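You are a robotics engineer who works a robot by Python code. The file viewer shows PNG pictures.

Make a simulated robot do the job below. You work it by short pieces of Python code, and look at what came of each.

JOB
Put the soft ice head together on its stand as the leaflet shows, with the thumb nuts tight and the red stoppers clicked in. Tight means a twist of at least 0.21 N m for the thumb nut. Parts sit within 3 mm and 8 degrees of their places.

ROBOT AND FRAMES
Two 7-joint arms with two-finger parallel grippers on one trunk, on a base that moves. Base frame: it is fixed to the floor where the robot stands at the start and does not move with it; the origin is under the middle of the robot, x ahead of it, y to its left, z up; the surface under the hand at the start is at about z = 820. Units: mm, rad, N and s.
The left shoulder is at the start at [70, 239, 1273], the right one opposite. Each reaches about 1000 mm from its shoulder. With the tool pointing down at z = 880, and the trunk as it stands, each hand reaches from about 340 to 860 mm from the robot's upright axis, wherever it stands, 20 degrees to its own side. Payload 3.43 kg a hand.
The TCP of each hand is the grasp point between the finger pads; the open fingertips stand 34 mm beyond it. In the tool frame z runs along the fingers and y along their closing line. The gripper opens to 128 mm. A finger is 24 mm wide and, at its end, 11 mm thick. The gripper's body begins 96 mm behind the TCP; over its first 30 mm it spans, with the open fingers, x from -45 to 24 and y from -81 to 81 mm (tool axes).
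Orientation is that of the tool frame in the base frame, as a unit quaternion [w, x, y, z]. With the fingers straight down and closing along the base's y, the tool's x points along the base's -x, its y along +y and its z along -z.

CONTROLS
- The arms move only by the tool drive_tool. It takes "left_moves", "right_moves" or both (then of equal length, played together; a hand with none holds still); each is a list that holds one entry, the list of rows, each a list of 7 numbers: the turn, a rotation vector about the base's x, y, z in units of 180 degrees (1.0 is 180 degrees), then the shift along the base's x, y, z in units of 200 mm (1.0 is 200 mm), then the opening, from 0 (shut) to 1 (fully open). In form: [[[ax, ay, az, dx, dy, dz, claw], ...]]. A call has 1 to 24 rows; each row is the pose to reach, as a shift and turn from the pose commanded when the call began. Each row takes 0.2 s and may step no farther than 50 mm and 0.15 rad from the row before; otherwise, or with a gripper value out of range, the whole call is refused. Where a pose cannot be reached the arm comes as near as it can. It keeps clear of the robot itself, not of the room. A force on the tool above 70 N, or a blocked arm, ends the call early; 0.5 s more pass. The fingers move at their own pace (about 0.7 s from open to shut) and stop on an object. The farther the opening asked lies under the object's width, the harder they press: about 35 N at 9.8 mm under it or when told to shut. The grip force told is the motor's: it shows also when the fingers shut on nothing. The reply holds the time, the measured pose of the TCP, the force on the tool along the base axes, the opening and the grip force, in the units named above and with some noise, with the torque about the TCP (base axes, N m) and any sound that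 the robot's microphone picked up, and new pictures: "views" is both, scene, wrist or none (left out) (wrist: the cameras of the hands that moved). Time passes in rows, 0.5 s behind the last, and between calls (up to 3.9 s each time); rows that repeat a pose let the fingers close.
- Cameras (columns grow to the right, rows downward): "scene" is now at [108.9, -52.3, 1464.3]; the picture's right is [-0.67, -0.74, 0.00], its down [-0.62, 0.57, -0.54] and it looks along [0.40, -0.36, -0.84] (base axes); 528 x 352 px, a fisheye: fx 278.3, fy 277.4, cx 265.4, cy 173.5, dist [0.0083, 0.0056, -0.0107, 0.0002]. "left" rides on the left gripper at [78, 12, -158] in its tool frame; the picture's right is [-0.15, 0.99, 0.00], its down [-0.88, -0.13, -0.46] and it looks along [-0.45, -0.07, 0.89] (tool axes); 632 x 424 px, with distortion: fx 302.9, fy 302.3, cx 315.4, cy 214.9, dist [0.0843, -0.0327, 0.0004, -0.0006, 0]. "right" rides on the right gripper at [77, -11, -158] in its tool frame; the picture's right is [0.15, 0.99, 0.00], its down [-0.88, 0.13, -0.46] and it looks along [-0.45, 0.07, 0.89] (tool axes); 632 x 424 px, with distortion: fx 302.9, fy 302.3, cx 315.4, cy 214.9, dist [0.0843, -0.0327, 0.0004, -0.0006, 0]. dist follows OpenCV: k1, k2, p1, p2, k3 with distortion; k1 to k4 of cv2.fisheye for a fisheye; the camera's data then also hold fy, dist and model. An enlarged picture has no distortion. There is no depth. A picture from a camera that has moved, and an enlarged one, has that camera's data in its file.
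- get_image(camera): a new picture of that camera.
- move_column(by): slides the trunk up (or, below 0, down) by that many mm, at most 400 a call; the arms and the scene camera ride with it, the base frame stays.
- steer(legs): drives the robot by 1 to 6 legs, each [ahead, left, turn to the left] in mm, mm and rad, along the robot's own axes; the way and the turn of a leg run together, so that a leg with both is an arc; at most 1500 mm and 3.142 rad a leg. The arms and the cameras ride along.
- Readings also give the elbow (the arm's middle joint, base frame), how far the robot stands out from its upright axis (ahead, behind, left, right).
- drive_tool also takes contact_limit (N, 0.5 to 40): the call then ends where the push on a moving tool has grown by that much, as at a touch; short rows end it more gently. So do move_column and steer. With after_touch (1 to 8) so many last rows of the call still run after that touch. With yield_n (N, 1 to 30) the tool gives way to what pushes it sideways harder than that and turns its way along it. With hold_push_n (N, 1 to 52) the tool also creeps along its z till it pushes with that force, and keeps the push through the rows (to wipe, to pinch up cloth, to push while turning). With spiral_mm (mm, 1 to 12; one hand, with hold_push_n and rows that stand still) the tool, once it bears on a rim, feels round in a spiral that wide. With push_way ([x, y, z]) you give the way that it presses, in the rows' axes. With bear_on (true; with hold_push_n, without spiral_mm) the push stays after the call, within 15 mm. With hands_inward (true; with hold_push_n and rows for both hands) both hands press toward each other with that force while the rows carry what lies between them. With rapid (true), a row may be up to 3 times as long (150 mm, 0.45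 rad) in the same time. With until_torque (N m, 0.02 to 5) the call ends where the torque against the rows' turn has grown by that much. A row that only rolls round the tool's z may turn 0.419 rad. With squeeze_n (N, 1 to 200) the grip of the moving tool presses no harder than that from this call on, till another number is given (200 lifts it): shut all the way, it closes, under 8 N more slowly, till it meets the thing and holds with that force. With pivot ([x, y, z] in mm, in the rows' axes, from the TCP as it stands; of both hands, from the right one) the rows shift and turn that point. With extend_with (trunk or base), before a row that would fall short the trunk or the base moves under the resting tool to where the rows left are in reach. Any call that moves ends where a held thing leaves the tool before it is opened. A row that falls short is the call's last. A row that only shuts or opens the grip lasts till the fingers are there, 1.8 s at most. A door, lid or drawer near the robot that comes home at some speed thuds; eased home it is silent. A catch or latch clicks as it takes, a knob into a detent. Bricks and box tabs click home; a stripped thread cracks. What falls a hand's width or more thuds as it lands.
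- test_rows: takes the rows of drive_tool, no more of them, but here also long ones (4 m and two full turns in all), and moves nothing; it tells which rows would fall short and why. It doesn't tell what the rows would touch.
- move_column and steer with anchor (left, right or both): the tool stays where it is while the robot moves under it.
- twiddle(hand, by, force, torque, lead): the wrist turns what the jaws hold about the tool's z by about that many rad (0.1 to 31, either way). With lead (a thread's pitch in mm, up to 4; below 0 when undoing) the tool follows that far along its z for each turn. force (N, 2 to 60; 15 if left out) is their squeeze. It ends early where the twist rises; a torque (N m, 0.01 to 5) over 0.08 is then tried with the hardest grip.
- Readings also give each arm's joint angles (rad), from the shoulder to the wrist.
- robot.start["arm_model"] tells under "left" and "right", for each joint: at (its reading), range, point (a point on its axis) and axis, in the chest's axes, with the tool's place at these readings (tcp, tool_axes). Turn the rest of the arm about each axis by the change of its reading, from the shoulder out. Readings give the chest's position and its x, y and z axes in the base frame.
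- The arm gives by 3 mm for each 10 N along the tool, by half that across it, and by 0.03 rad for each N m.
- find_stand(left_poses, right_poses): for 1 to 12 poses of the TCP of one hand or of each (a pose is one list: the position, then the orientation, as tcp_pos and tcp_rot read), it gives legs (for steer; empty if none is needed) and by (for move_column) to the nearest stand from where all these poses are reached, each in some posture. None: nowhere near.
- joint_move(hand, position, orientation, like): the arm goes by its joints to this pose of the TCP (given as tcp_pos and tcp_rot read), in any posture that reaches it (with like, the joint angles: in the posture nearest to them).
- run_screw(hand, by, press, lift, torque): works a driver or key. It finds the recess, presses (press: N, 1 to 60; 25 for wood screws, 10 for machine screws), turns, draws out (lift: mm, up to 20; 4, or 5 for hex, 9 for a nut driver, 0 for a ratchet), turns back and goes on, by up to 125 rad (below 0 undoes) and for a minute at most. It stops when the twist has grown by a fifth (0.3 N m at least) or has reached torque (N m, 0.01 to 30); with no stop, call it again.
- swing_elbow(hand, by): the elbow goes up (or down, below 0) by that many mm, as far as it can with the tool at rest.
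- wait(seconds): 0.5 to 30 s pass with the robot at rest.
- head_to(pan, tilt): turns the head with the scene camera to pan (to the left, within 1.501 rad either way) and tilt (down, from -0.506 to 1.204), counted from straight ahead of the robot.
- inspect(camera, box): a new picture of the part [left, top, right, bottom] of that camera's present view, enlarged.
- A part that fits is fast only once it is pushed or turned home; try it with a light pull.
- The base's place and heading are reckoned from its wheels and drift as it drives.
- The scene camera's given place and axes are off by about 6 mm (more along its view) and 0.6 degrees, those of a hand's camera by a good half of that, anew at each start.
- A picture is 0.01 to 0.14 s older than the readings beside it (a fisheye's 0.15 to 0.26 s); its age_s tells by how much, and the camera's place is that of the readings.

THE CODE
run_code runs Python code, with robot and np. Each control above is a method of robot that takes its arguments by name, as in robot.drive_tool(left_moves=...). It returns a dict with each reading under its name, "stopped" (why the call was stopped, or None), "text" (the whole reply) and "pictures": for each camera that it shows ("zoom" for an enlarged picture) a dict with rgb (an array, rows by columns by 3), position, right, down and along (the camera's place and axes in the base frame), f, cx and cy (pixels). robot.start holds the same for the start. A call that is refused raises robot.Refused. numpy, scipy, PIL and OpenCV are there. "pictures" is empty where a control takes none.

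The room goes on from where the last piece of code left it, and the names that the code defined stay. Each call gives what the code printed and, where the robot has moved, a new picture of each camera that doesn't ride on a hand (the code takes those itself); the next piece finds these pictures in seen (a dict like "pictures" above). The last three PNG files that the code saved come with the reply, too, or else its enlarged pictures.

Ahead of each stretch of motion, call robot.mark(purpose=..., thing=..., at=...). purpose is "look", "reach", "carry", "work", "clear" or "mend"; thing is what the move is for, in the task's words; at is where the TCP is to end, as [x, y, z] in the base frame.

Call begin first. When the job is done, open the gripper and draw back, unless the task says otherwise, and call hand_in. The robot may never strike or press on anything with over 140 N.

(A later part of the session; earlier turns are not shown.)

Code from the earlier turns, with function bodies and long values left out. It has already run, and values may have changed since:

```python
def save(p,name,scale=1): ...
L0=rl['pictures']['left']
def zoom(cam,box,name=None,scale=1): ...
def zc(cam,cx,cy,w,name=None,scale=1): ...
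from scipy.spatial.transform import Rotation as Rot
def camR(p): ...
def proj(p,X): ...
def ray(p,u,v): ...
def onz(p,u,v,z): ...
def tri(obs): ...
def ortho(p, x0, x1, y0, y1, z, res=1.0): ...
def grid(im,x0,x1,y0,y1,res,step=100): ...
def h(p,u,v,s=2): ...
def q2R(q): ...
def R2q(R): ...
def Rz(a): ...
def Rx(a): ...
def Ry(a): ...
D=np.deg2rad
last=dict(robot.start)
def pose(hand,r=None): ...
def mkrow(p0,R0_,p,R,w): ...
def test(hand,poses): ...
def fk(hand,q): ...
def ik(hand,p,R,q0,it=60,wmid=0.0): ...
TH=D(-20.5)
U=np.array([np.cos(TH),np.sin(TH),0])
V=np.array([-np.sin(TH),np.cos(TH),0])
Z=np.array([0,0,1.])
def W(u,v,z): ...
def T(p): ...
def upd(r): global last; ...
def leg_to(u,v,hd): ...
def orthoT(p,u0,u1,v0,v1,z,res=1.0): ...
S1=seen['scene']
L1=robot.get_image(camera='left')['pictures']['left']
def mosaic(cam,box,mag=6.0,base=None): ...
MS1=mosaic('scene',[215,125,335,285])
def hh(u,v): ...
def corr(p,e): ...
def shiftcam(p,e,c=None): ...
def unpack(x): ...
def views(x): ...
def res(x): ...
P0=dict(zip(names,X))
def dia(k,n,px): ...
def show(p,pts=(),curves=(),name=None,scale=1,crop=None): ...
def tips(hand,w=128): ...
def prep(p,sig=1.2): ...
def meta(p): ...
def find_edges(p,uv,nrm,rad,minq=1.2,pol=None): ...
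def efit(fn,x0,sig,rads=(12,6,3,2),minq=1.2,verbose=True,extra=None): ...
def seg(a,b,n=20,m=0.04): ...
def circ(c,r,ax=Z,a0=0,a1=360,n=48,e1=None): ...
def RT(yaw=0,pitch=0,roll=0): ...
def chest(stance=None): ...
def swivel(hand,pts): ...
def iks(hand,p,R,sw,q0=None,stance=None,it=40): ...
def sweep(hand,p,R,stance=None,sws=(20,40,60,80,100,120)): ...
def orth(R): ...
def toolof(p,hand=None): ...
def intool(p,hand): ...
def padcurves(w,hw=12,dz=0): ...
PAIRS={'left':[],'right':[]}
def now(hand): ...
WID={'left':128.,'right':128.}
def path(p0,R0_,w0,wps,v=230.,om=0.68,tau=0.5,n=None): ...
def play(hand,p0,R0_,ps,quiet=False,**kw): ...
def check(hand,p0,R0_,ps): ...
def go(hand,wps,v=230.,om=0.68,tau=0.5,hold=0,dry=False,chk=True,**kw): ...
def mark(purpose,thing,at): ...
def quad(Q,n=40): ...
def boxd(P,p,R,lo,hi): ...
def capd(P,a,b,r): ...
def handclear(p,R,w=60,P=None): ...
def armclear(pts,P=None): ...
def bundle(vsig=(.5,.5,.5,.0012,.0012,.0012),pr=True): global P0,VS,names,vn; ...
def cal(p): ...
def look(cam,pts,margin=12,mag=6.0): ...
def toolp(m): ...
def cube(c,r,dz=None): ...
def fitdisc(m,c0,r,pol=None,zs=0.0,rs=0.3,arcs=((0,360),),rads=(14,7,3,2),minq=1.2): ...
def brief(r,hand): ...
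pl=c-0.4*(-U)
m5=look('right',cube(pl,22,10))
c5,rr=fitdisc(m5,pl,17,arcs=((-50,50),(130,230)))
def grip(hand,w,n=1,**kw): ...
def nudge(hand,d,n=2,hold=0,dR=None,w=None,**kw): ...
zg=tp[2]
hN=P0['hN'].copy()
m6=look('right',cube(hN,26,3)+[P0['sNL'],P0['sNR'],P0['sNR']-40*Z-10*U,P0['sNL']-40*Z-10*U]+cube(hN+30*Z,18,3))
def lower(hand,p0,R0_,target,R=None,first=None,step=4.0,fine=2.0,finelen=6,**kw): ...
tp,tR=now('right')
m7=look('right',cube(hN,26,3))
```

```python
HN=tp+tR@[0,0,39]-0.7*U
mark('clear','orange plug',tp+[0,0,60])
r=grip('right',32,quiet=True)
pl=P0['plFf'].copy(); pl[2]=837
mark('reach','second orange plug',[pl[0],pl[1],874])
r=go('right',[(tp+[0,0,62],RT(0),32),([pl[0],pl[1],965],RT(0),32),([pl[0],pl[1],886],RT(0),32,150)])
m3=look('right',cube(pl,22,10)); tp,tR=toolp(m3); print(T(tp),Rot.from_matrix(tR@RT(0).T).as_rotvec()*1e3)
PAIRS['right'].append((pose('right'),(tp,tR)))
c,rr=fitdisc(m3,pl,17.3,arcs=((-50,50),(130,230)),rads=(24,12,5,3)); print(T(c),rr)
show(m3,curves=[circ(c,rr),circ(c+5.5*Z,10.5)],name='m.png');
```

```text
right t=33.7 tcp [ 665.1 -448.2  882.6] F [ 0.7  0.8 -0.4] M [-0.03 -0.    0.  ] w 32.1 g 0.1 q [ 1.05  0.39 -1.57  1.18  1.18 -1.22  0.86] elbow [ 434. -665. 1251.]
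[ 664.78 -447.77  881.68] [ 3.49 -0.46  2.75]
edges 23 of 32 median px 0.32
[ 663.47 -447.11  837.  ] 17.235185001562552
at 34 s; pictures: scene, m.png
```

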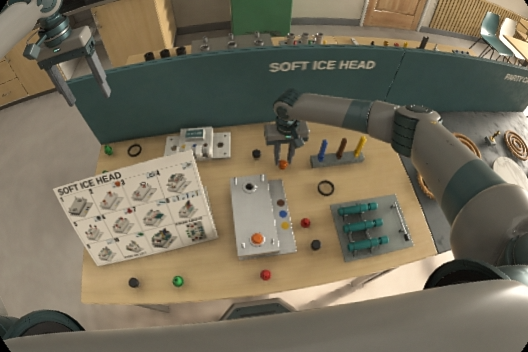

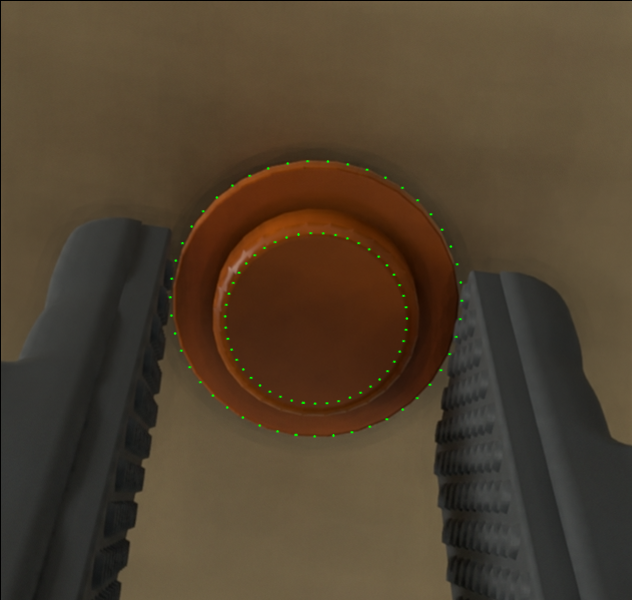

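```python
CMD={}
for hd in('left','right'): CMD[hd]=now(hd)
def send(hand,ps,quiet=False,**kw):
    """ps: poses in the commanded frame"""
    for i in range(0,len(ps),24):
        ch=ps[i:i+24]; p0,R0_=CMD[hand]
        r=upd(robot.drive_tool(**{hand+'_moves':[[mkrow(p0,R0_,*x) for x in ch]]},**kw)); CMD[hand]=(np.array(ch[-1][0],float),ch[-1][1]); WID[hand]=ch[-1][2]
        if r['stopped'] or any(k in kw for k in('hold_push_n','yield_n','spiral_mm')): resync(hand); break
    if not quiet or r['stopped']: brief(r,hand)
    return r
def resync(hand):
    tp,tR=now(hand); F=tR.T@np.array(last[hand+'_ft_force']); F=np.where(abs(F)>1.5,F,0)
    Rc=CMD[hand][1]; Rc=Rc if Rot.from_matrix(tR@Rc.T).magnitude()<0.015 else tR
    CMD[hand]=(tp-tR@(F*[.15,.15,.3]),Rc)
def blend(hand,g=0.4):
    tp,tR=now(hand); p,R=CMD[hand]
    if np.linalg.norm(last[hand+'_ft_force'])<2.5:
        CMD[hand]=(p+g*(tp-p),Rot.from_rotvec(g*Rot.from_matrix(tR@R.T).as_rotvec()).as_matrix()@R)
    return tp,tR
def go(hand,wps,v=230.,om=0.68,tau=0.5,hold=0,dry=False,chk=True,**kw):
    p0,R0_=CMD[hand]; ps=path(p0,R0_,WID[hand],wps,v,om,tau); ps+=[ps[-1]]*hold
    if chk or dry:
        t=check(hand,p0,R0_,ps)
        if dry: print(len(ps),'rows:',t); return ps
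        if 'every row' not in t: print('NOT MOVED:',t); raise RuntimeError('out of reach')
    r=send(hand,ps,**kw)
    if not r['stopped']:
        tp,tR=blend(hand); print('   at',T(tp).round(1),'off',T(tp-ps[-1][0]).round(1),'rot mrad',T(Rot.from_matrix(tR@ps[-1][1].T).as_rotvec()*1e3).round(1))
    return r
def grip(hand,w,n=1,**kw): return send(hand,[(*CMD[hand],w)]*n,**kw)
def feed(hand,side,along,dR=None,w=None,step=4.,fine=2.,finelen=6,hold=0,lead=2.,**kw):
    """shift by side (done in the first row) and then feed by along; both from where the tool stands"""
    p0,R0_=CMD[hand]; side=np.array(side,float); along=np.array(along,float); L=np.linalg.norm(along); w=WID[hand] if w is None else w
    R=R0_ if dR is None else Rot.from_rotvec(dR).as_matrix()@R0_
    ds=[min(lead,L)]
    while ds[-1]<L-1e-6: ds.append(min(L,ds[-1]+(fine if L-ds[-1]<=finelen+step/2 else step)))
    ps=[(p0+side+along*d/max(L,1e-9),R,w) for d in ds]; ps+=[ps[-1]]*hold
    r=send(hand,ps,**kw); tp,tR=now(hand); print('   at',T(tp).round(1)); return r
def flat(d): return np.array(d)*[1,1,0]
tp,tR=now('right')
r=feed('right',flat(c+0.4*U-tp),[0,0,873.6-tp[2]],w=28,step=3,contact_limit=2.5)
r=grip('right',8)
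tp,tR=now('right'); zg=tp[2]; hF=HN+176*U+0.5*V
mark('carry','second orange plug',[hF[0],hF[1],911])
print(handclear(np.array([hF[0],hF[1],985]),RT(0),30),handclear(np.array([hF[0],hF[1],911]),RT(0),30))
r=go('right',[(tp+[0,0,95],RT(0),8),([hF[0],hF[1],985],RT(0),8),([hF[0],hF[1],940],RT(0),8,110)])
hF[2]=872.2
m6=look('right',cube(hF,26,3)+cube(hF+30*Z,18,3)); tp,tR=toolp(m6)
PAIRS['right'].append((pose('right'),(tp,tR)))
show(m6,curves=[circ(hF,21.8),circ(hF,13.2),circ(tp+tR@[0,0,zg-837],17.3)],name='m.png',scale=1.3);
```

```text
right t=35.3 tcp [ 664.7 -448.   874.1] F [-1.1 -1.1 -0.5] M [ 0.03 -0.03 -0.01] w 28.0 g 0.0 q [ 1.05  0.38 -1.59  1.16  1.2  -1.19  0.85] elbow [ 435. -661. 1250.]
   at [ 664.7 -447.8  874.7]
right t=35.8 tcp [ 664.8 -448.2  874. ] F [ 0.4  0.8 -0.2] M [ 0.   -0.01 -0.01] w 22.2 g 34.7 q [ 1.05  0.38 -1.59  1.16  1.2  -1.19  0.85] elbow [ 436. -661. 1249.]
{'fing': np.float64(98.44849221354283), 'body': np.float64(55.43802810796827), 'cam': np.float64(109.97521622024561), 'wrist': np.float64(91.78310250585713)} {'fing': np.float64(98.8293241553873), 'body': np.float64(50.440723498345896), 'cam': np.float64(98.74934741092045), 'wrist': np.float64(80.60746567193726)}
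right t=39.1 tcp [ 573.1 -323.   940.9] F [ 0.6  0.6 -0.8] M [-0.03  0.02  0.03] w 22.2 g 35.2 q [ 1.09  0.3  -1.62  1.55  1.11 -1.38  1.29] elbow [ 453. -632. 1260.]
   at [ 572.  -323.3  940.3] off [ 0.8 -1.7  0.3] rot mrad [-2.4 -0.8  1.4]
at 39 s; pictures: scene, m.png
```

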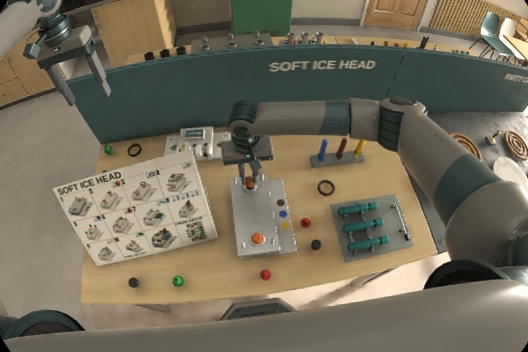

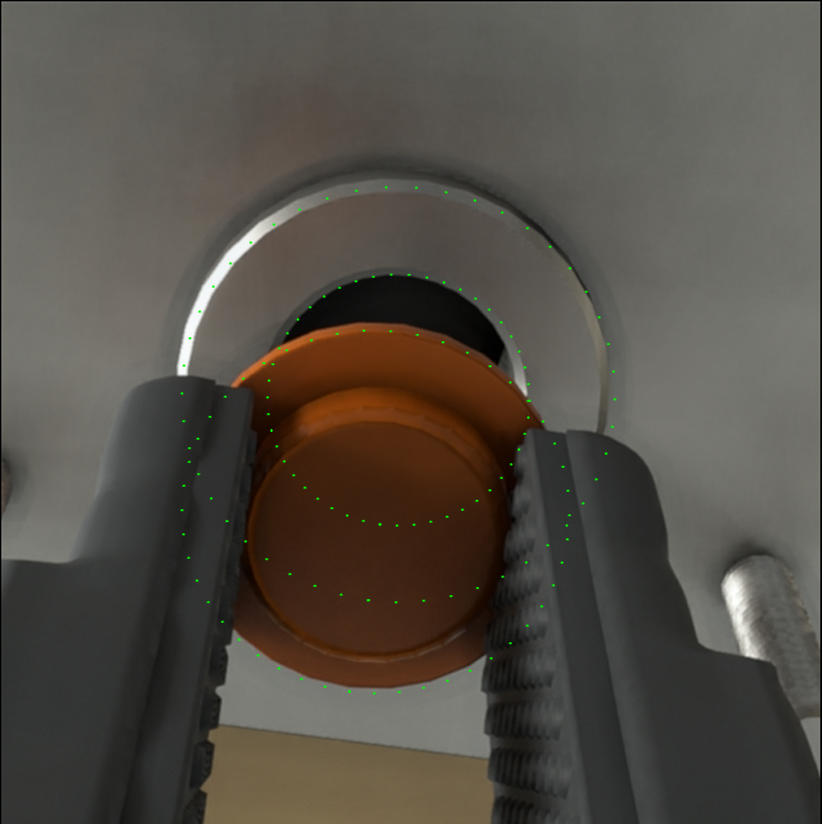

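```python
mark('carry','second orange plug',[hF[0],hF[1],911])
r=feed('right',W(-0.2,1.3,0),[0,0,909-tp[2]],contact_limit=7)
m7=look('right',cube(hF,26,3)); tp,tR=toolp(m7); show(m7,name='m.png');
HF=tp+tR@[0,0,39]-0.55*U; print(T(HN),T(HF))
sc=seen['scene']; sc['cam']='scene'
zr=cal({**zc('scene',325,187,40),'cam':'scene'}); 
rg=onz(zr,264,264,827); c,rr=fitdisc(zr,rg,29,rads=(20,10,4),rs=2); print(T(c),rr)
show(zr,curves=[circ(c,rr)],name='s.png');
```

```text
right t=41.4 tcp [ 571.5 -322.2  912.1] F [ 0.7 -1.1  2. ] M [-0.03  0.01  0.02] w 22.2 g 34.8 q [ 1.05  0.28 -1.63  1.49  1.08 -1.34  1.27] elbow [ 447. -625. 1244.]
   at [ 571.3 -321.6  912.7]
[ 395.24 -322.08  872.18] [ 570.72 -321.69  873.72]
edges 32 of 60 median px 0.89
[ 554.83 -578.35  827.  ] 30.38118024309956
at 41 s; pictures: scene, m.png, s.png
```

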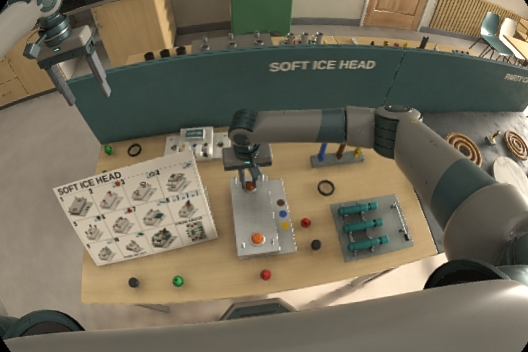

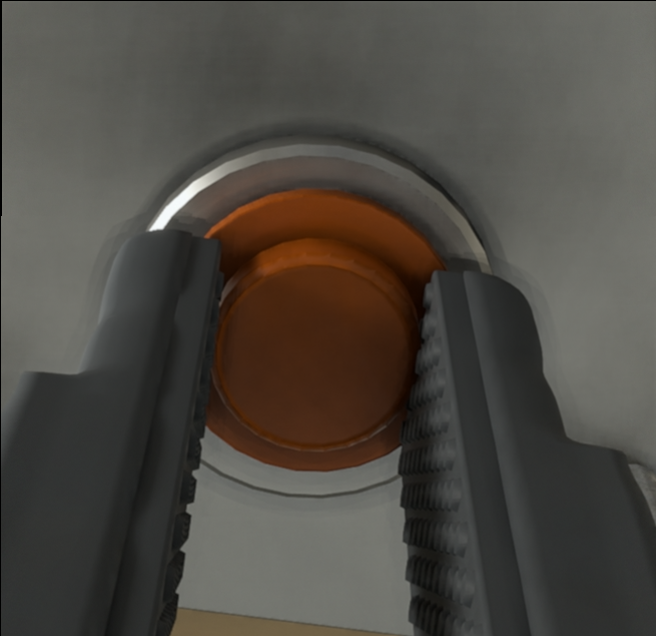

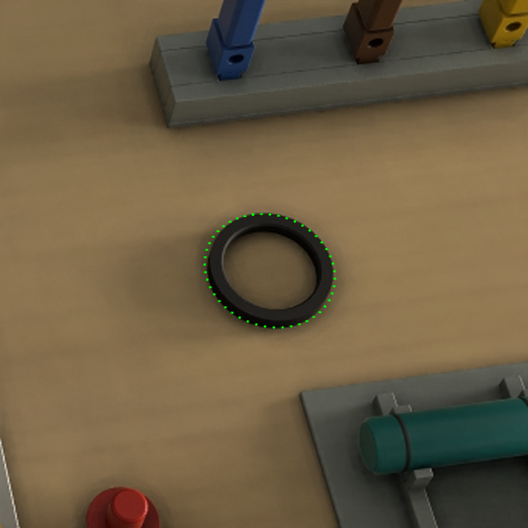

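```python
ML3=cal(mosaic('left',[165,105,430,230])); save(ML3,'l.png',0.85); print(ML3['rgb'].shape)
Lraw=cal({**robot.get_image(camera='left')['pictures']['left'],'cam':'left'})
print('leaf TR',T(tri([(Lraw,166/1.5,160/1.5),(cal({**L1,'cam':'left'}),749/1.6,176/1.6),(cal({**S1,'cam':'scene'}),367/2,259/2)])[0]))
print('leaf TL',T(tri([(shiftcam(cal({**L0,'cam':'left'}),[-3.7,1.1,0,0,0,.0034],np.zeros(3)),855/2,273/2),(cal({**S1,'cam':'scene'}),71/2,346/2)])[0]))
print('leaf BR',T(onz(cal({**S1,'cam':'scene'}),426/2,456/2,822)),'BL',T(onz(cal({**S1,'cam':'scene'}),169/2,518/2,822)))
print('wall foot',T(onz(Lraw,500/1.5,322/1.5,820)),T(onz(Lraw,100/1.5,376/1.5,820)),'left edge',T(onz(Lraw,655/1.5,250/1.5,820)),T(onz(Lraw,665/1.5,50/1.5,820)))
print('foot plate',T(onz(Lraw,308/1.5,166/1.5,823)),T(onz(Lraw,632/1.5,56/1.5,823)))
```

```text
(750, 1586, 3)
leaf TR [ 579.98 -183.05 1080.7 ]
leaf TL [ 513.77  229.23 1088.76]
leaf BR [ 434.47 -206.03  822.  ] BL [368.27 209.07 822.  ]
wall foot [883.29  46.93 820.  ] [ 889.48 -593.85  820.  ] left edge [799.99 277.13 820.  ] [557.85 275.9  820.  ]
foot plate [ 620.91 -173.5   823.  ] [557.78 237.85 823.  ]
at 41 s; pictures: l.png
```

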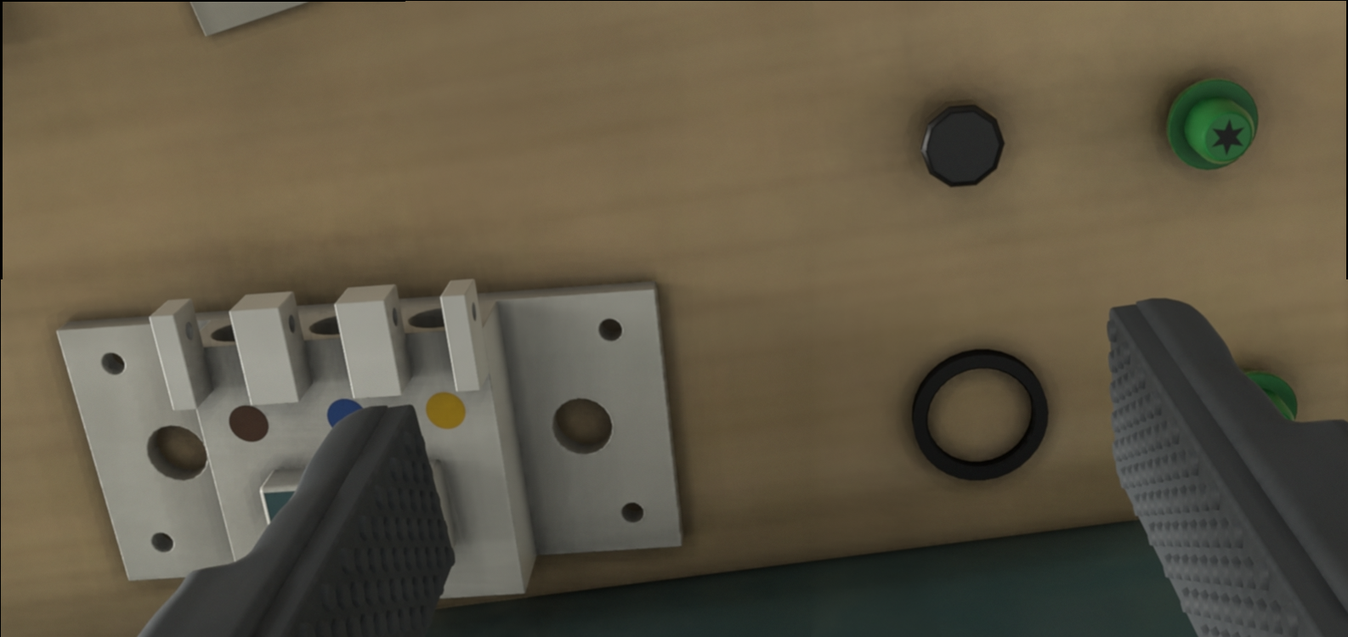

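```python
LEAF=[W(433,-206,822),W(581,-183,1086),W(514,230,1092),W(367,210,822)]; LP=quad(LEAF,70)
s=1/0.85
ringF=onz(ML3,981*s,415*s,827); nutFL=onz(ML3,963*s,145*s,851); noz1=onz(ML3,1227*s,137*s,868); print(T(ringF),T(nutFL),T(noz1))
hc=[onz(ML3,u*s,v*s,832) for u,v in((112,363),(162,542),(610,329),(632,512))]; print(T(np.array(hc)),T(np.mean(hc,0)))
def sweep(hand,p,R,stance=None,sws=(60,80,100,120),w=60):
    q=None
    for sw in sws:
        q,e,m,pts=iks(hand,p,R,D(sw),q,stance); a=armclear(pts); print('  sw',sw,'q',q,'err %.2f'%e,'margin %.2f j%d'%(m.min(),m.argmin()+1),'elbow',T(pts[3]).round(),'clear %d %d'%(a['upper'],a['fore']))
    print('  hand',{k:int(v) for k,v in handclear(p,R,w).items()})
st=(110,-290,0,150)
for nm,hand,p,R in [('ringF','left',(814,108,856),RT(0)),('ringF tilt','left',(814,108,856),RT(0,10)),('holeN','left',(395,-322,903),RT(55)),('holeF','left',(571,-322,903),RT(55)),('head','left',(815,-155,915),RT(0)),('head','right',(815,-155,915),RT(0)),('headput','left',(483,-300,975),RT(90))]:
    print(nm,hand); sweep(hand,W(*p),R,st,sws=(80,100,120))
```

```text
[818.26 107.99 827.  ] [697.62 107.72 851.  ] [704.5  202.45 868.  ]
[[ 741.7  -250.46  832.  ]
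 [ 825.35 -256.18  832.  ]
 [ 756.47  -41.38  832.  ]
 [ 840.17  -47.43  832.  ]] [ 790.92 -148.86  832.  ]
ringF left
  sw 80 q [ 1.    0.57 -1.32  0.81  1.27 -1.2   0.24] err 0.00 margin 0.77 j4 elbow [ 505.  151. 1223.] clear 64 52
  sw 100 q [ 1.15  0.57 -1.73  0.81  1.57 -1.05  0.27] err 0.00 margin 0.77 j4 elbow [ 524.  153. 1260.] clear 98 83
  sw 120 q [ 1.28  0.53 -2.13  0.81  1.9  -0.9   0.23] err 0.00 margin 0.44 j3 elbow [ 544.  141. 1293.] clear 132 110
  hand {'fing': 290, 'body': 244, 'cam': 171, 'wrist': 221}
ringF tilt left
  sw 80 q [ 0.93  0.67 -1.29  1.05  1.13 -1.05  0.4 ] err 0.00 margin 0.95 j6 elbow [ 471.  192. 1216.] clear 63 34
  sw 100 q [ 1.13  0.68 -1.73  1.05  1.38 -0.87  0.47] err 0.00 margin 0.84 j3 elbow [ 498.  195. 1265.] clear 104 71
  sw 120 q [ 1.31  0.63 -2.15  1.05  1.66 -0.68  0.49] err 0.00 margin 0.41 j3 elbow [ 527.  179. 1309.] clear 148 101
  hand {'fing': 278, 'body': 222, 'cam': 148, 'wrist': 181}
holeN left
  sw 80 q [ 0.84  0.2  -1.77  2.1   0.79 -1.67  2.9 ] err 0.00 margin 0.11 j7 elbow [ 494.    1. 1130.] clear 0 9
  sw 100 q [ 1.09  0.11 -2.03  2.1   0.9  -1.42  3.11] err 0.00 margin -0.11 j7 elbow [ 555.  -33. 1210.] clear 51 55
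  sw 120 q [ 1.31 -0.04 -2.27  2.1   0.96 -1.16  3.32] err 0.00 margin -0.32 j7 elbow [ 589.  -91. 1292.] clear 135 98
  hand {'fing': 114, 'body': 131, 'cam': 206, 'wrist': 144}
holeF left
  sw 80 q [ 0.94  0.22 -1.57  1.73  0.95 -1.54  2.47] err 0.00 margin 0.47 j6 elbow [ 525.   12. 1170.] clear 14 11
  sw 100 q [ 1.18  0.19 -1.88  1.72  1.11 -1.29  2.62] err 0.00 margin 0.38 j7 elbow [ 572.   -2. 1247.] clear 90 35
  sw 120 q [ 1.39  0.09 -2.16  1.72  1.26 -1.02  2.74] err 0.00 margin 0.26 j7 elbow [ 600.  -41. 1325.] clear 170 60
  hand {'fing': 92, 'body': 47, 'cam': 131, 'wrist': 81}
head left
  sw 80 q [ 1.09  0.3  -1.41  1.05  1.17 -1.36  0.75] err 0.00 margin 0.65 j6 elbow [ 556.   46. 1233.] clear 74 79
  sw 100 q [ 1.26  0.3  -1.77  1.05  1.44 -1.17  0.8 ] err 0.00 margin 0.70 j2 elbow [ 577.   45. 1285.] clear 128 122
  sw 120 q [ 1.4   0.24 -2.12  1.05  1.74 -0.98  0.8 ] err 0.00 margin 0.44 j3 elbow [ 595.   25. 1334.] clear 179 149
  hand {'fing': 234, 'body': 204, 'cam': 129, 'wrist': 180}
head right
  sw 80 q [ 1.11 -0.42 -1.49  0.6   1.21 -1.27  0.64] err 0.96 margin -0.02 j2 elbow [ 482. -246. 1304.] clear 177 112
  sw 100 q [ 1.16 -0.39 -1.82  0.6   1.58 -1.25  0.66] err 0.96 margin 0.01 j2 elbow [ 473. -249. 1276.] clear 158 67
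  sw 120 q [ 1.22 -0.38 -2.15  0.6   1.97 -1.22  0.67] err 0.97 margin 0.02 j2 elbow [ 467. -260. 1248.] clear 142 23
  hand {'fing': 234, 'body': 204, 'cam': 129, 'wrist': 180}
headput left
  sw 80 q [ 0.97  0.28 -1.58  2.1   0.98 -1.71  3.36] err 0.00 margin -0.36 j7 elbow [ 528.   34. 1181.] clear 23 33
  sw 100 q [ 1.24  0.23 -1.87  2.1   1.1  -1.43  3.52] err 0.00 margin -0.52 j7 elbow [ 579.   18. 1274.] clear 117 100
  sw 120 q [ 1.49  0.12 -2.14  2.1   1.18 -1.13  3.67] err 0.00 margin -0.66 j7 elbow [ 607.  -26. 1367.] clear 212 123
  hand {'fing': 92, 'body': 70, 'cam': 151, 'wrist': 104}
at 41 s; pictures: none, as the robot has not moved
```

```python
rg=c.copy(); tp,tR=now('right')
mark('clear','second orange plug',tp+[0,0,60])
r=grip('right',32,quiet=True)
mark('reach','ring',[rg[0],rg[1],858])
r=go('right',[(tp+[0,0,55],RT(0),34),(W(560,-540,975),RT(80),72),([rg[0],rg[1],940],RT(90),72),([rg[0],rg[1],882],RT(90),72,150)])
m3=look('right',cube(rg,36,5)); tp,tR=toolp(m3)
PAIRS['right'].append((pose('right'),(tp,tR)))
show(m3,curves=[circ(rg,29),circ(rg,22.5)],name='m.png');
```

```text
right t=46.5 tcp [ 554.2 -579.2  885. ] F [-0.5  0.  -1.5] M [-0.01 -0.   -0.01] w 71.5 g 0.1 q [ 1.13  0.76 -1.84  1.63  1.16 -1.04 -0.54] elbow [ 377. -808. 1304.]
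   at [ 555.2 -578.8  883.5] off [ 0.4 -0.5  1.5] rot mrad [ 2.1 -2.4 -1.1]
at 47 s; pictures: scene, m.png
```

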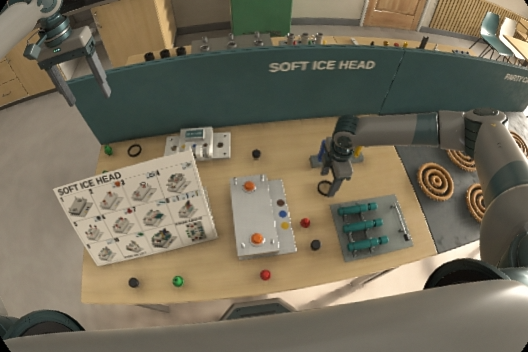

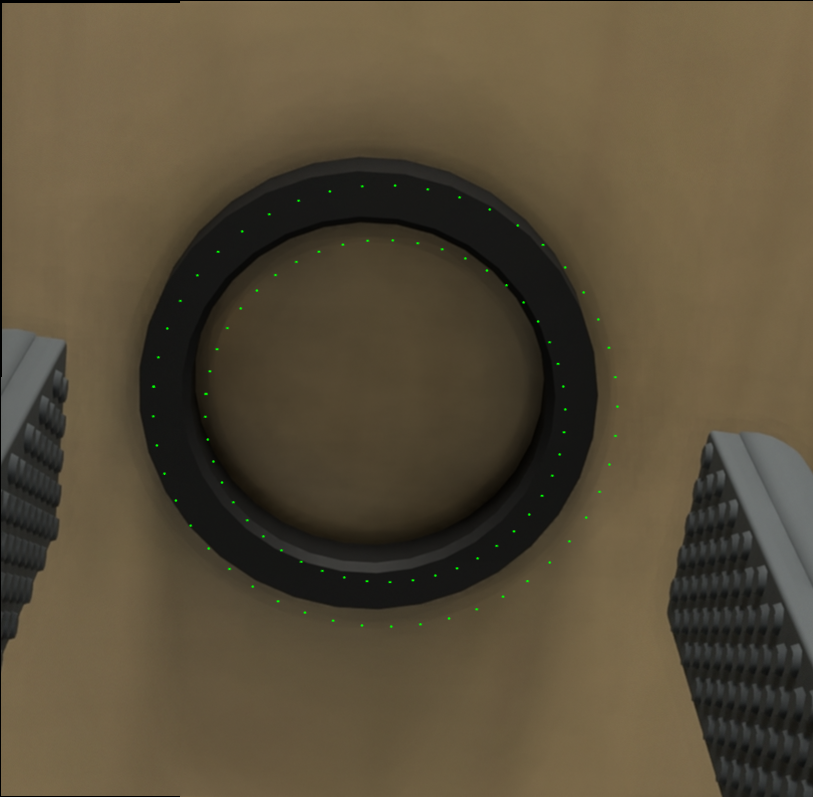

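```python
def camdir(m,c):
    e=flat(np.array(m['position'])-c); return e/np.linalg.norm(e)
def fitcyl(m,c0,r,hgt,pol=None,zs=0.,rs=0.3,hs=0.,half=85,rads=(20,10,4,2),minq=1.0,near=True,far=True):
    """upright cylinder; c0: middle of its top rim, hgt: wall height"""
    prep(m); e=camdir(m,c0)
    def cs(x):
        c=c0+x[0]*U+x[1]*V+x[2]*Z; o=[]
        if near: o.append(circ(c-(hgt+x[4])*Z,r+x[3],a0=-half,a1=half,n=30,e1=e))
        if far: o.append(circ(c,r+x[3],a0=180-half,a1=180+half,n=30,e1=e))
        return o
    x=efit(lambda x:[(m,k,pol) for k in cs(x)],[0]*5,[4,4,zs,rs,hs],rads=rads,minq=minq)
    return c0+x[0]*U+x[1]*V+x[2]*Z,r+x[3],hgt+x[4],cs(x)
c,rr,hg,cs=fitcyl(m3,np.array([rg[0],rg[1],826.5]),28.7,5.5,hs=2,rads=(26,12,4,2)); print(T(c),rr,hg,efit.per)
show(m3,curves=cs,name='m0.png',scale=0.6)
mark('reach','ring',[c[0],c[1],858])
r=feed('right',flat(c-tp),[0,0,854.5-tp[2]],w=66,step=5,contact_limit=2.5)
tp,tR=now('right'); ZT_R=tp[2]
```

```text
edges 38 of 60 median px 0.13
[ 557.2  -579.94  826.5 ] 28.526028843999597 0.12454702603692613 [(22, 30), (16, 30)]
right t=48.7 tcp [ 558.8 -580.8  855.3] F [-0.1  0.3 -1.3] M [0.02 0.03 0.  ] w 66.4 g 0.0 q [ 1.1   0.73 -1.86  1.55  1.16 -0.98 -0.56] elbow [ 380. -792. 1292.]
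   at [ 558.5 -579.8  855.9]
at 49 s; pictures: scene, m0.png
```

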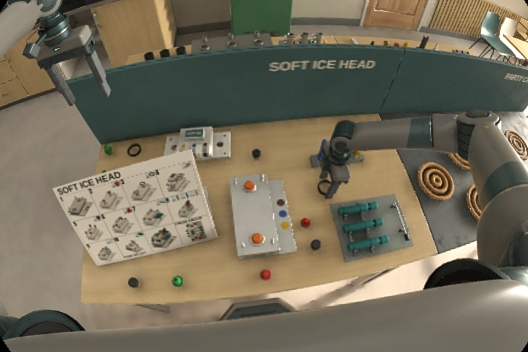

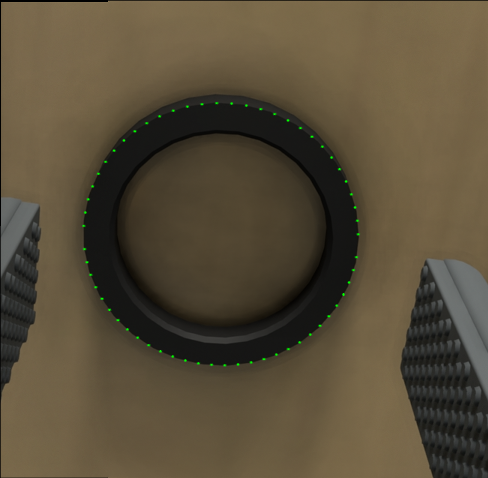

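```python
r=grip('right',48)
tp,tR=now('right'); zg=tp[2]
hF=HF.copy(); hF[2]=872.2
mark('carry','ring',[hF[0],hF[1],903])
r=go('right',[(tp+[0,0,105],RT(90),48),([hF[0],hF[1],965],RT(90),48),([hF[0],hF[1],928],RT(90),48,110)])
m6=look('right',cube(hF,32,3)+cube(hF+25*Z,32,3)); tp,tR=toolp(m6)
PAIRS['right'].append((pose('right'),(tp,tR)))
cr,rr,hg,cs=fitcyl(m6,tp+tR@[0,0,zg-826.5],28.5,0,half=50,rads=(14,8,4,2)); print(T(cr),rr,efit.per)
show(m6,curves=[circ(hF,21.8),circ(hF+2.2*Z,17)]+cs,name='m.png');
```

```text
right t=49.2 tcp [ 558.9 -580.5  855.2] F [-0.1 -0.9  0.1] M [-0.02  0.02 -0.04] w 56.4 g 28.0 q [ 1.1   0.73 -1.86  1.55  1.17 -0.98 -0.56] elbow [ 380. -794. 1291.]
right t=52.9 tcp [ 570.8 -321.3  930.6] F [ 0.1 -0.7 -1. ] M [0.02 0.03 0.  ] w 56.4 g 27.8 q [ 1.19  0.28 -1.8   1.53  1.2  -1.23 -0.21] elbow [ 467. -622. 1291.]
   at [ 570.9 -321.4  930.9] off [0.2 0.3 2.9] rot mrad [ 3.1  0.  -1.7]
edges 19 of 60 median px 0.41
[ 571.17 -321.11  901.59] 29.789928487292507 [(7, 30), (12, 30)]
at 53 s; pictures: scene, m.png
```

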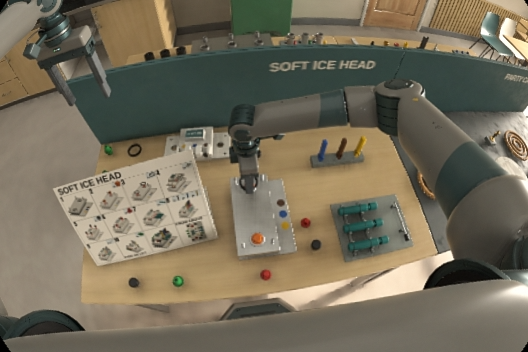

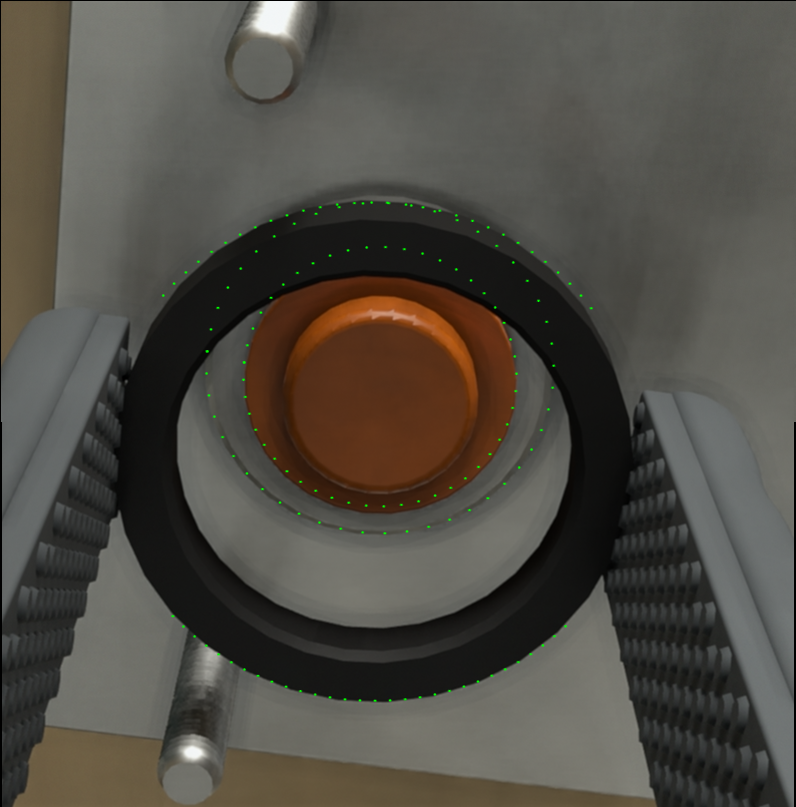

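```python
mark('carry','ring',[hF[0],hF[1],903])
r=feed('right',W(-0.4,-1.3,0),[0,0,901-tp[2]],contact_limit=6)
m7=look('right',cube(hF,32,3)); tp,tR=toolp(m7); show(m7,name='m.png');
```

```text
right t=55.4 tcp [ 571.8 -323.2  906. ] F [-0.4  0.4  1.2] M [-0.09  0.04 -0.03] w 56.2 g 28.0 q [ 1.16  0.27 -1.81  1.48  1.18 -1.21 -0.24] elbow [ 462. -618. 1276.]
  STOPPED: stopped in row 10 (right hand): the force on the tool changed by as much as was asked; the commanded pose now lies on the row's line, as far along as the tool got {'stopped in row 10 (right hand)': "the force on the tool changed by as much as was asked; the commanded pose now lies on the row's line, as far along as the tool got"}
   at [ 571.4 -321.5  905.8]
at 55 s; pictures: scene, m.png
```

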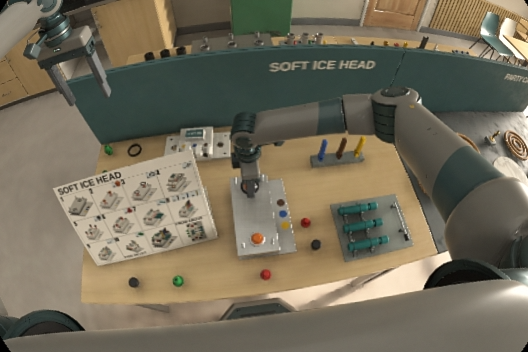

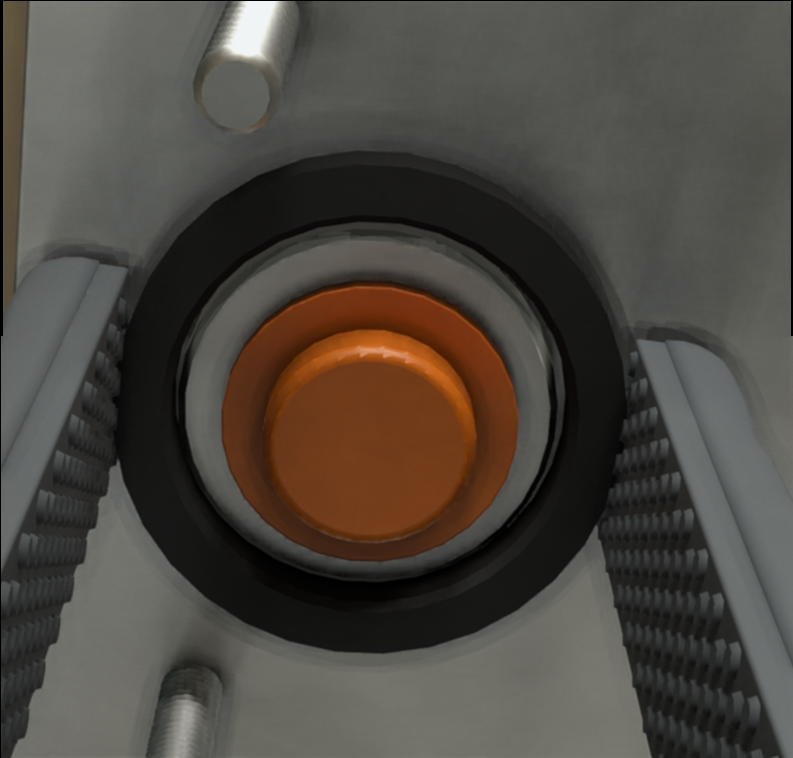

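```python
tp,tR=now('right')
mark('clear','ring',W(570,-590,1090))
r=grip('right',66,quiet=True)
r=go('right',[(tp+[0,0,70],RT(90),66),(W(570,-590,1090),RT(0),90)])
m8=look('scene',cube(HF,40,3)); save(m8,'s.png')
def drive(u,v,hd=0.,**kw):
    x0,y0,h0=last['robot x, y, heading']
    r=upd(robot.steer(legs=[leg_to(u,v,TH+hd)],**kw)); x1,y1,h1=r['robot x, y, heading']; print('base',T([x1,y1,0]),np.rad2deg(h1-TH),r['stopped'])
    for hnd in('left','right'): CMD[hnd]=now(hnd)
    brief(r,['left','right']); return r
mark('reach','second ring',[ringF[0],ringF[1],858])
r=drive(105,-170)
```

```text
right t=60.3 tcp [ 568.6 -590.4 1090. ] F [0.7 0.2 0. ] M [ 0.02 -0.02 -0.02] w 89.6 g 0.1 q [ 1.3   0.92 -1.54  1.9   1.35 -1.45  1.  ] elbow [ 356. -855. 1378.]
   at [ 568.2 -591.3 1090. ] off [-1.8 -1.3 -0. ] rot mrad [-0.6  0.1  1.6]
base [ 105.88 -167.53    0.  ] 0.15999827285577667 None
left t=62.5 tcp [ 734.   168.5 1291.3] F [-0.6 -0.4  0.4] M [0.01 0.01 0.01] w 90.3 g 0.1 q [ 1.7   0.89 -1.56  1.67  1.67 -1.67  0.79] elbow [ 469.  383. 1492.]
right t=62.5 tcp [ 666.  -464.6 1089.1] F [ 0.3  0.  -0.7] M [ 0.   -0.01  0.01] w 89.6 g 0.1 q [ 1.3   0.92 -1.54  1.9   1.35 -1.45  1.  ] elbow [ 454. -728. 1378.]
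at 63 s; pictures: scene, s.png
```

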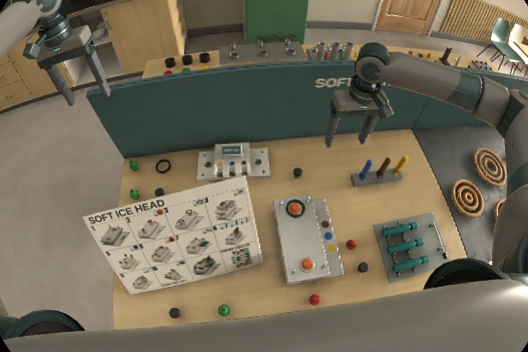

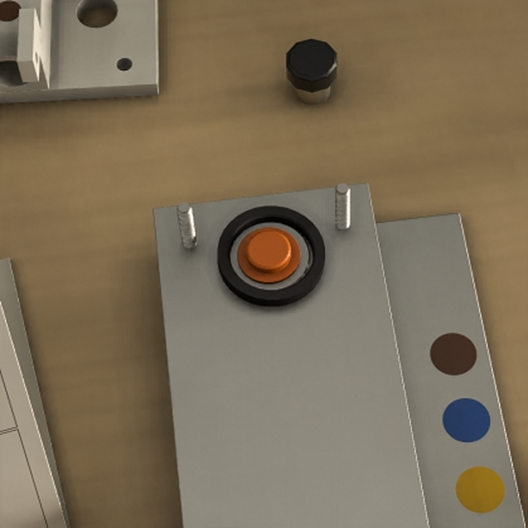

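```python
PT={n:T(p) for n,p in P0.items()}; PT.update(ringF=T(ringF),nutFL=T(nutFL),noz1=T(noz1),HN=T(HN),HF=T(HF),headc=T(np.mean(hc,0)))
LEAFT=[T(x) for x in LEAF]
O=np.zeros(3)
def Wp(u,v=None,z=None):
    if v is None: u,v,z=u
    return O+u*U+v*V+z*Z
def Tp(p): return T(np.asarray(p)-O)
def standcurves(dots=True):
    c=[(354,-382.7),(613.2,-382.5),(613.2,-263),(354,-263.3)]
    cs=[seg(Wp(*c[i],867.2),Wp(*c[(i+1)%4],867.2),30) for i in range(4)]
    if dots: cs+=[circ(Wp(u,-417.6,822.8),12,n=30) for u in(444,484,524)]
    return cs
def move2d(P,x,c): return (np.asarray(P)-c)@Rz(x[2]).T+c+x[0]*U+x[1]*V
def reframe(x,c):
    global O,U,V,TH,LP,LEAF
    O=move2d(O,x,c); TH+=x[2]; U=np.array([np.cos(TH),np.sin(TH),0]); V=np.array([-np.sin(TH),np.cos(TH),0])
    LEAF=[Wp(x) for x in LEAFT]; LP=quad(LEAF,70)
def fitstand(m,cs,rads=(14,7,3,2),zs=0):
    prep(m); c=Wp(483.3,-322.5,0)
    x=efit(lambda x:[(m,move2d(k,x,c)+x[3]*Z) for k in cs],[0,0,0,0],[5,5,.02,zs],rads=rads); print('shift',x[:2],'mrad',x[2]*1e3,'z',x[3],efit.per); return x,c
cs=standcurves()
xa,c=fitstand(cal(MS1),cs)
ms=look('scene',np.vstack(cs)); xb,c=fitstand(ms,cs,rads=(20,10,4,2))
show(ms,curves=[move2d(k,xb,c) for k in cs],name='s.png',scale=0.8);
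```

```text
edges 94 of 210 median px 0.19
shift [ 1.1  -0.45] mrad 3.6509554316954507 z 0.0 [(25, 30), (16, 30), (11, 30), (23, 30), (5, 30), (9, 30), (5, 30)]
edges 124 of 210 median px 0.29
shift [ 0.22 -1.14] mrad 2.2985637796581773 z 0.0 [(25, 30), (22, 30), (25, 30), (22, 30), (11, 30), (8, 30), (11, 30)]
at 63 s; pictures: s.png
```

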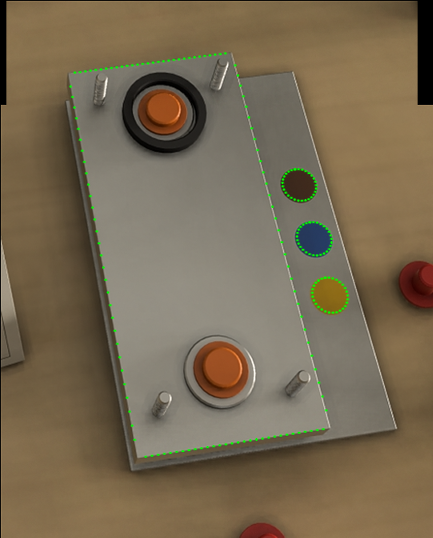

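```python
reframe(xb-xa,c)
def armnow(hand):
    c_,Rc=chest(); pts=fk(hand,last[hand+'_joint angles'])[2]; a=armclear(pts@Rc.T+c_); tp,tR=pose(hand)
    print('  swivel %d'%np.rad2deg(swivel(hand,pts)),'leaflet clear',{k:int(v) for k,v in {**a,**handclear(tp,tR,WID[hand])}.items()})
def predict(hand,ps,sw=None,st=2):
    q=np.array(last[hand+'_joint angles']); sw=swivel(hand,fk(hand,q)[2]) if sw is None else D(sw); worst={}; mm=(9,0)
    for p,R,w in ps[::st]+[ps[-1]]:
        q,e,m,pts=iks(hand,p,R,sw,q); d={**armclear(pts),**handclear(p,R,w)}
        for k,v in d.items(): worst[k]=min(worst.get(k,1e9),int(v))
        mm=min(mm,(round(float(m.min()),2),int(m.argmin()+1)))
    print('  predicted clear',worst,'joint margin',mm,'end q',q)
rg=Wp(PT['ringF']); armnow('left')
wps=[([*Wp(812,108,1020)],RT(0),72),([rg[0],rg[1],950],RT(0),72),([rg[0],rg[1],884],RT(0),72,150)]
ps=go('left',wps,dry=True); predict('left',ps); predict('left',ps,80)
```

```text
swivel 84 leaflet clear {'upper': 340, 'fore': 358, 'fing': 250, 'body': 340, 'cam': 350, 'wrist': 361}
13 rows: every row is in reach
  predicted clear {'upper': 91, 'fore': 90, 'fing': 223, 'body': 231, 'cam': 169, 'wrist': 225} joint margin (0.33, 6) end q [ 1.06  0.43 -1.46  0.87  1.27 -1.19  0.47]
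  predicted clear {'upper': 82, 'fore': 82, 'fing': 223, 'body': 231, 'cam': 169, 'wrist': 225} joint margin (0.27, 6) end q [ 1.02  0.42 -1.37  0.87  1.2  -1.23  0.46]
at 63 s; pictures: scene
```

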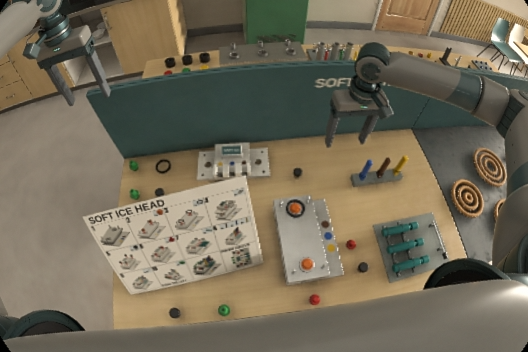

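```python
mark('reach','second ring',[rg[0],rg[1],858])
r=go('left',wps); armnow('left')
m3=look('left',cube(rg,36,5)); tp,tR=toolp(m3)
PAIRS['left'].append((pose('left'),(tp,tR)))
def fitring(m,c0,**kw):
    prep(m); e=camdir(m,c0); half=kw.pop('half',85)
    def cs(x):
        c=c0+x[0]*U+x[1]*V
        return [circ(c-5.5*Z,28.5+x[2],a0=-half,a1=half,n=30,e1=e),circ(c,28.5+x[2],a0=180-half,a1=180+half,n=30,e1=e)]
    x=efit(lambda x:[(m,k) for k in cs(x)],[0]*3,[4,4,.2],**kw); return c0+x[0]*U+x[1]*V,28.5+x[2],cs(x)
c,rr,cs=fitring(m3,np.array([rg[0],rg[1],826.5]),rads=(30,14,5,2)); print(Tp(c),rr,efit.per)
show(m3,curves=cs,name='m.png',scale=0.8);
```

```text
left t=65.6 tcp [819.6 108.6 881.5] F [-0.2 -0.3  0.8] M [-0.01  0.03  0.01] w 72.8 g 0.1 q [ 1.12  0.43 -1.64  0.87  1.41 -1.11  0.49] elbow [ 538.  222. 1276.]
   at [819.7 108.5 883.1] off [ 1.9  0.6 -0.9] rot mrad [-4.2  4.  -1.2]
  swivel 94 leaflet clear {'upper': 111, 'fore': 106, 'fing': 284, 'body': 245, 'cam': 175, 'wrist': 228}
edges 19 of 60 median px 0.22
[819.61 109.97 826.5 ] 28.968808672677934 [(5, 30), (14, 30)]
at 66 s; pictures: scene, m.png
```

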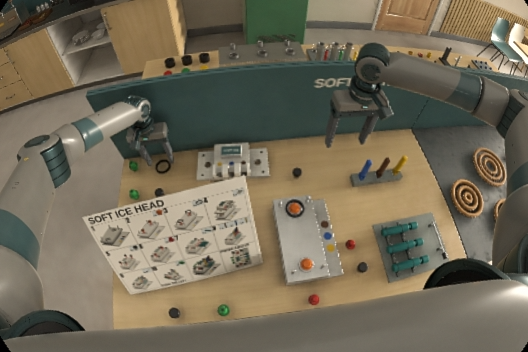

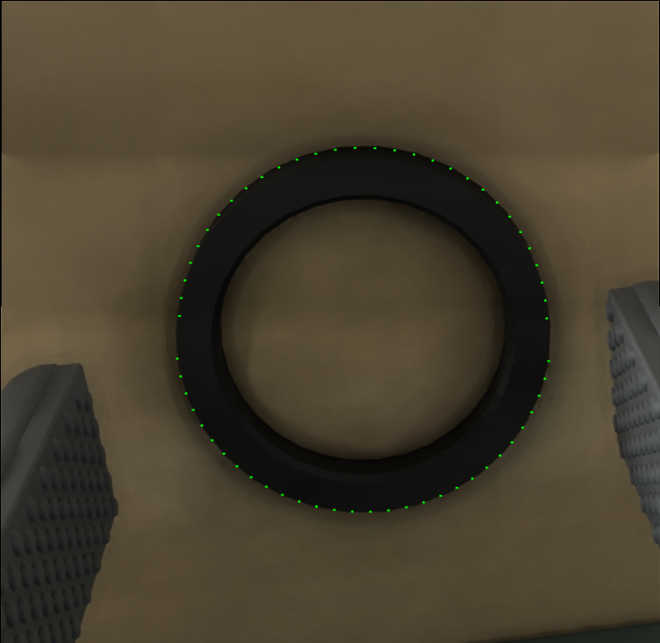

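```python
r=feed('left',flat(c-tp),[0,0,854.5-tp[2]],w=66,step=5,contact_limit=2.5)
r=grip('left',48)
tp,tR=now('left'); zg=tp[2]; print(Tp(tp))
hN=Wp(PT['HN']); hN[2]=872.2
wps=[(tp+W(-8,0,120),RT(0),48),(Wp(720,30,1175),RT(-10),48),(Wp(470,-250,1175),RT(-55),48),([hN[0],hN[1],1020],RT(-60),48),([hN[0],hN[1],930],RT(-60),48,130)]
ps=go('left',wps,dry=True); predict('left',ps); predict('left',ps,110)
```

```text
left t=67.7 tcp [820.7 110.9 853.9] F [-0.4 -0.4  2.6] M [ 0.07 -0.02  0.02] w 66.5 g 0.1 q [ 1.08  0.38 -1.63  0.76  1.42 -1.08  0.42] elbow [ 535.  202. 1261.]
   at [819.2 108.9 854.6]
left t=68.3 tcp [820.8 111.  854.1] F [-0.7  1.4  2.7] M [-0.04 -0.   -0.02] w 55.3 g 24.7 q [ 1.08  0.38 -1.63  0.76  1.41 -1.08  0.43] elbow [ 535.  202. 1261.]
[818.91 109.37 855.76]
26 rows: every row is in reach
  predicted clear {'upper': 65, 'fore': 75, 'fing': 54, 'body': 105, 'cam': 155, 'wrist': 155} joint margin (0.25, 2) end q [ 1.03 -0.14 -1.93  1.8   0.98 -1.46  1.02]
  predicted clear {'upper': 130, 'fore': 114, 'fing': 54, 'body': 105, 'cam': 155, 'wrist': 155} joint margin (0.17, 2) end q [ 1.21 -0.23 -2.11  1.8   1.1  -1.24  1.15]
at 68 s; pictures: scene
```

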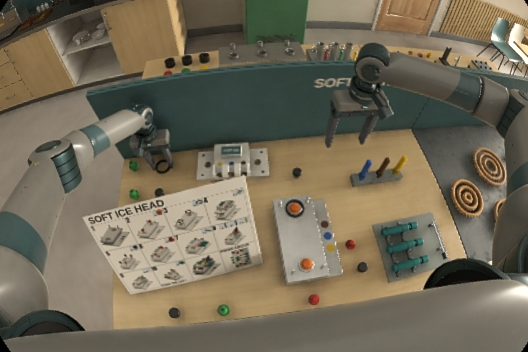

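```python
a=now('right'); print('idle right',Tp(CMD['right'][0]),Tp(a[0]),Rot.from_matrix(a[1]@CMD['right'][1].T).as_rotvec()*1e3)
mark('carry','second ring',[hN[0],hN[1],903])
r=go('left',wps); armnow('left')
a=now('right'); print('idle right',Tp(a[0]),Rot.from_matrix(a[1]@CMD['right'][1].T).as_rotvec()*1e3,Tp(r['right_tcp_pos']))
m6=look('left',cube(hN,32,3)+cube(hN+25*Z,32,3)); tp,tR=toolp(m6)
PAIRS['left'].append((pose('left'),(tp,tR)))
cr,rr,cs=fitring(m6,tp+tR@[0,0,28.7],half=50,rads=(18,10,4,3)); print(Tp(cr),rr,efit.per)
show(m6,curves=[circ(hN,21.8),circ(hN+3*Z,17)]+cs,name='m.png');
```

```text
idle right [ 665.66 -462.65 1089.49] [ 665.73 -461.83 1089.32] [ 0.42 -0.36 -0.33]
left t=74.3 tcp [ 396.3 -325.   929. ] F [ 0.3  0.7 -0.3] M [ 0.    0.02 -0.01] w 55.3 g 24.1 q [ 1.13 -0.19 -2.04  1.8   1.04 -1.34  1.11] elbow [ 544.  -39. 1263.]
   at [ 395.5 -324.5  929.8] off [ 0.7 -2.4 -0.2] rot mrad [ 2.5 -0.5  1.9]
  swivel 102 leaflet clear {'upper': 100, 'fore': 98, 'fing': 99, 'body': 106, 'cam': 162, 'wrist': 156}
idle right [ 665.97 -463.21 1089.38] [1.   0.03 0.03] [ 668.28 -463.51 1088.5 ]
edges 42 of 60 median px 0.30
[ 395.54 -323.69  901.14] 29.02233862138222 [(15, 30), (27, 30)]
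at 74 s; pictures: scene, m.png
```

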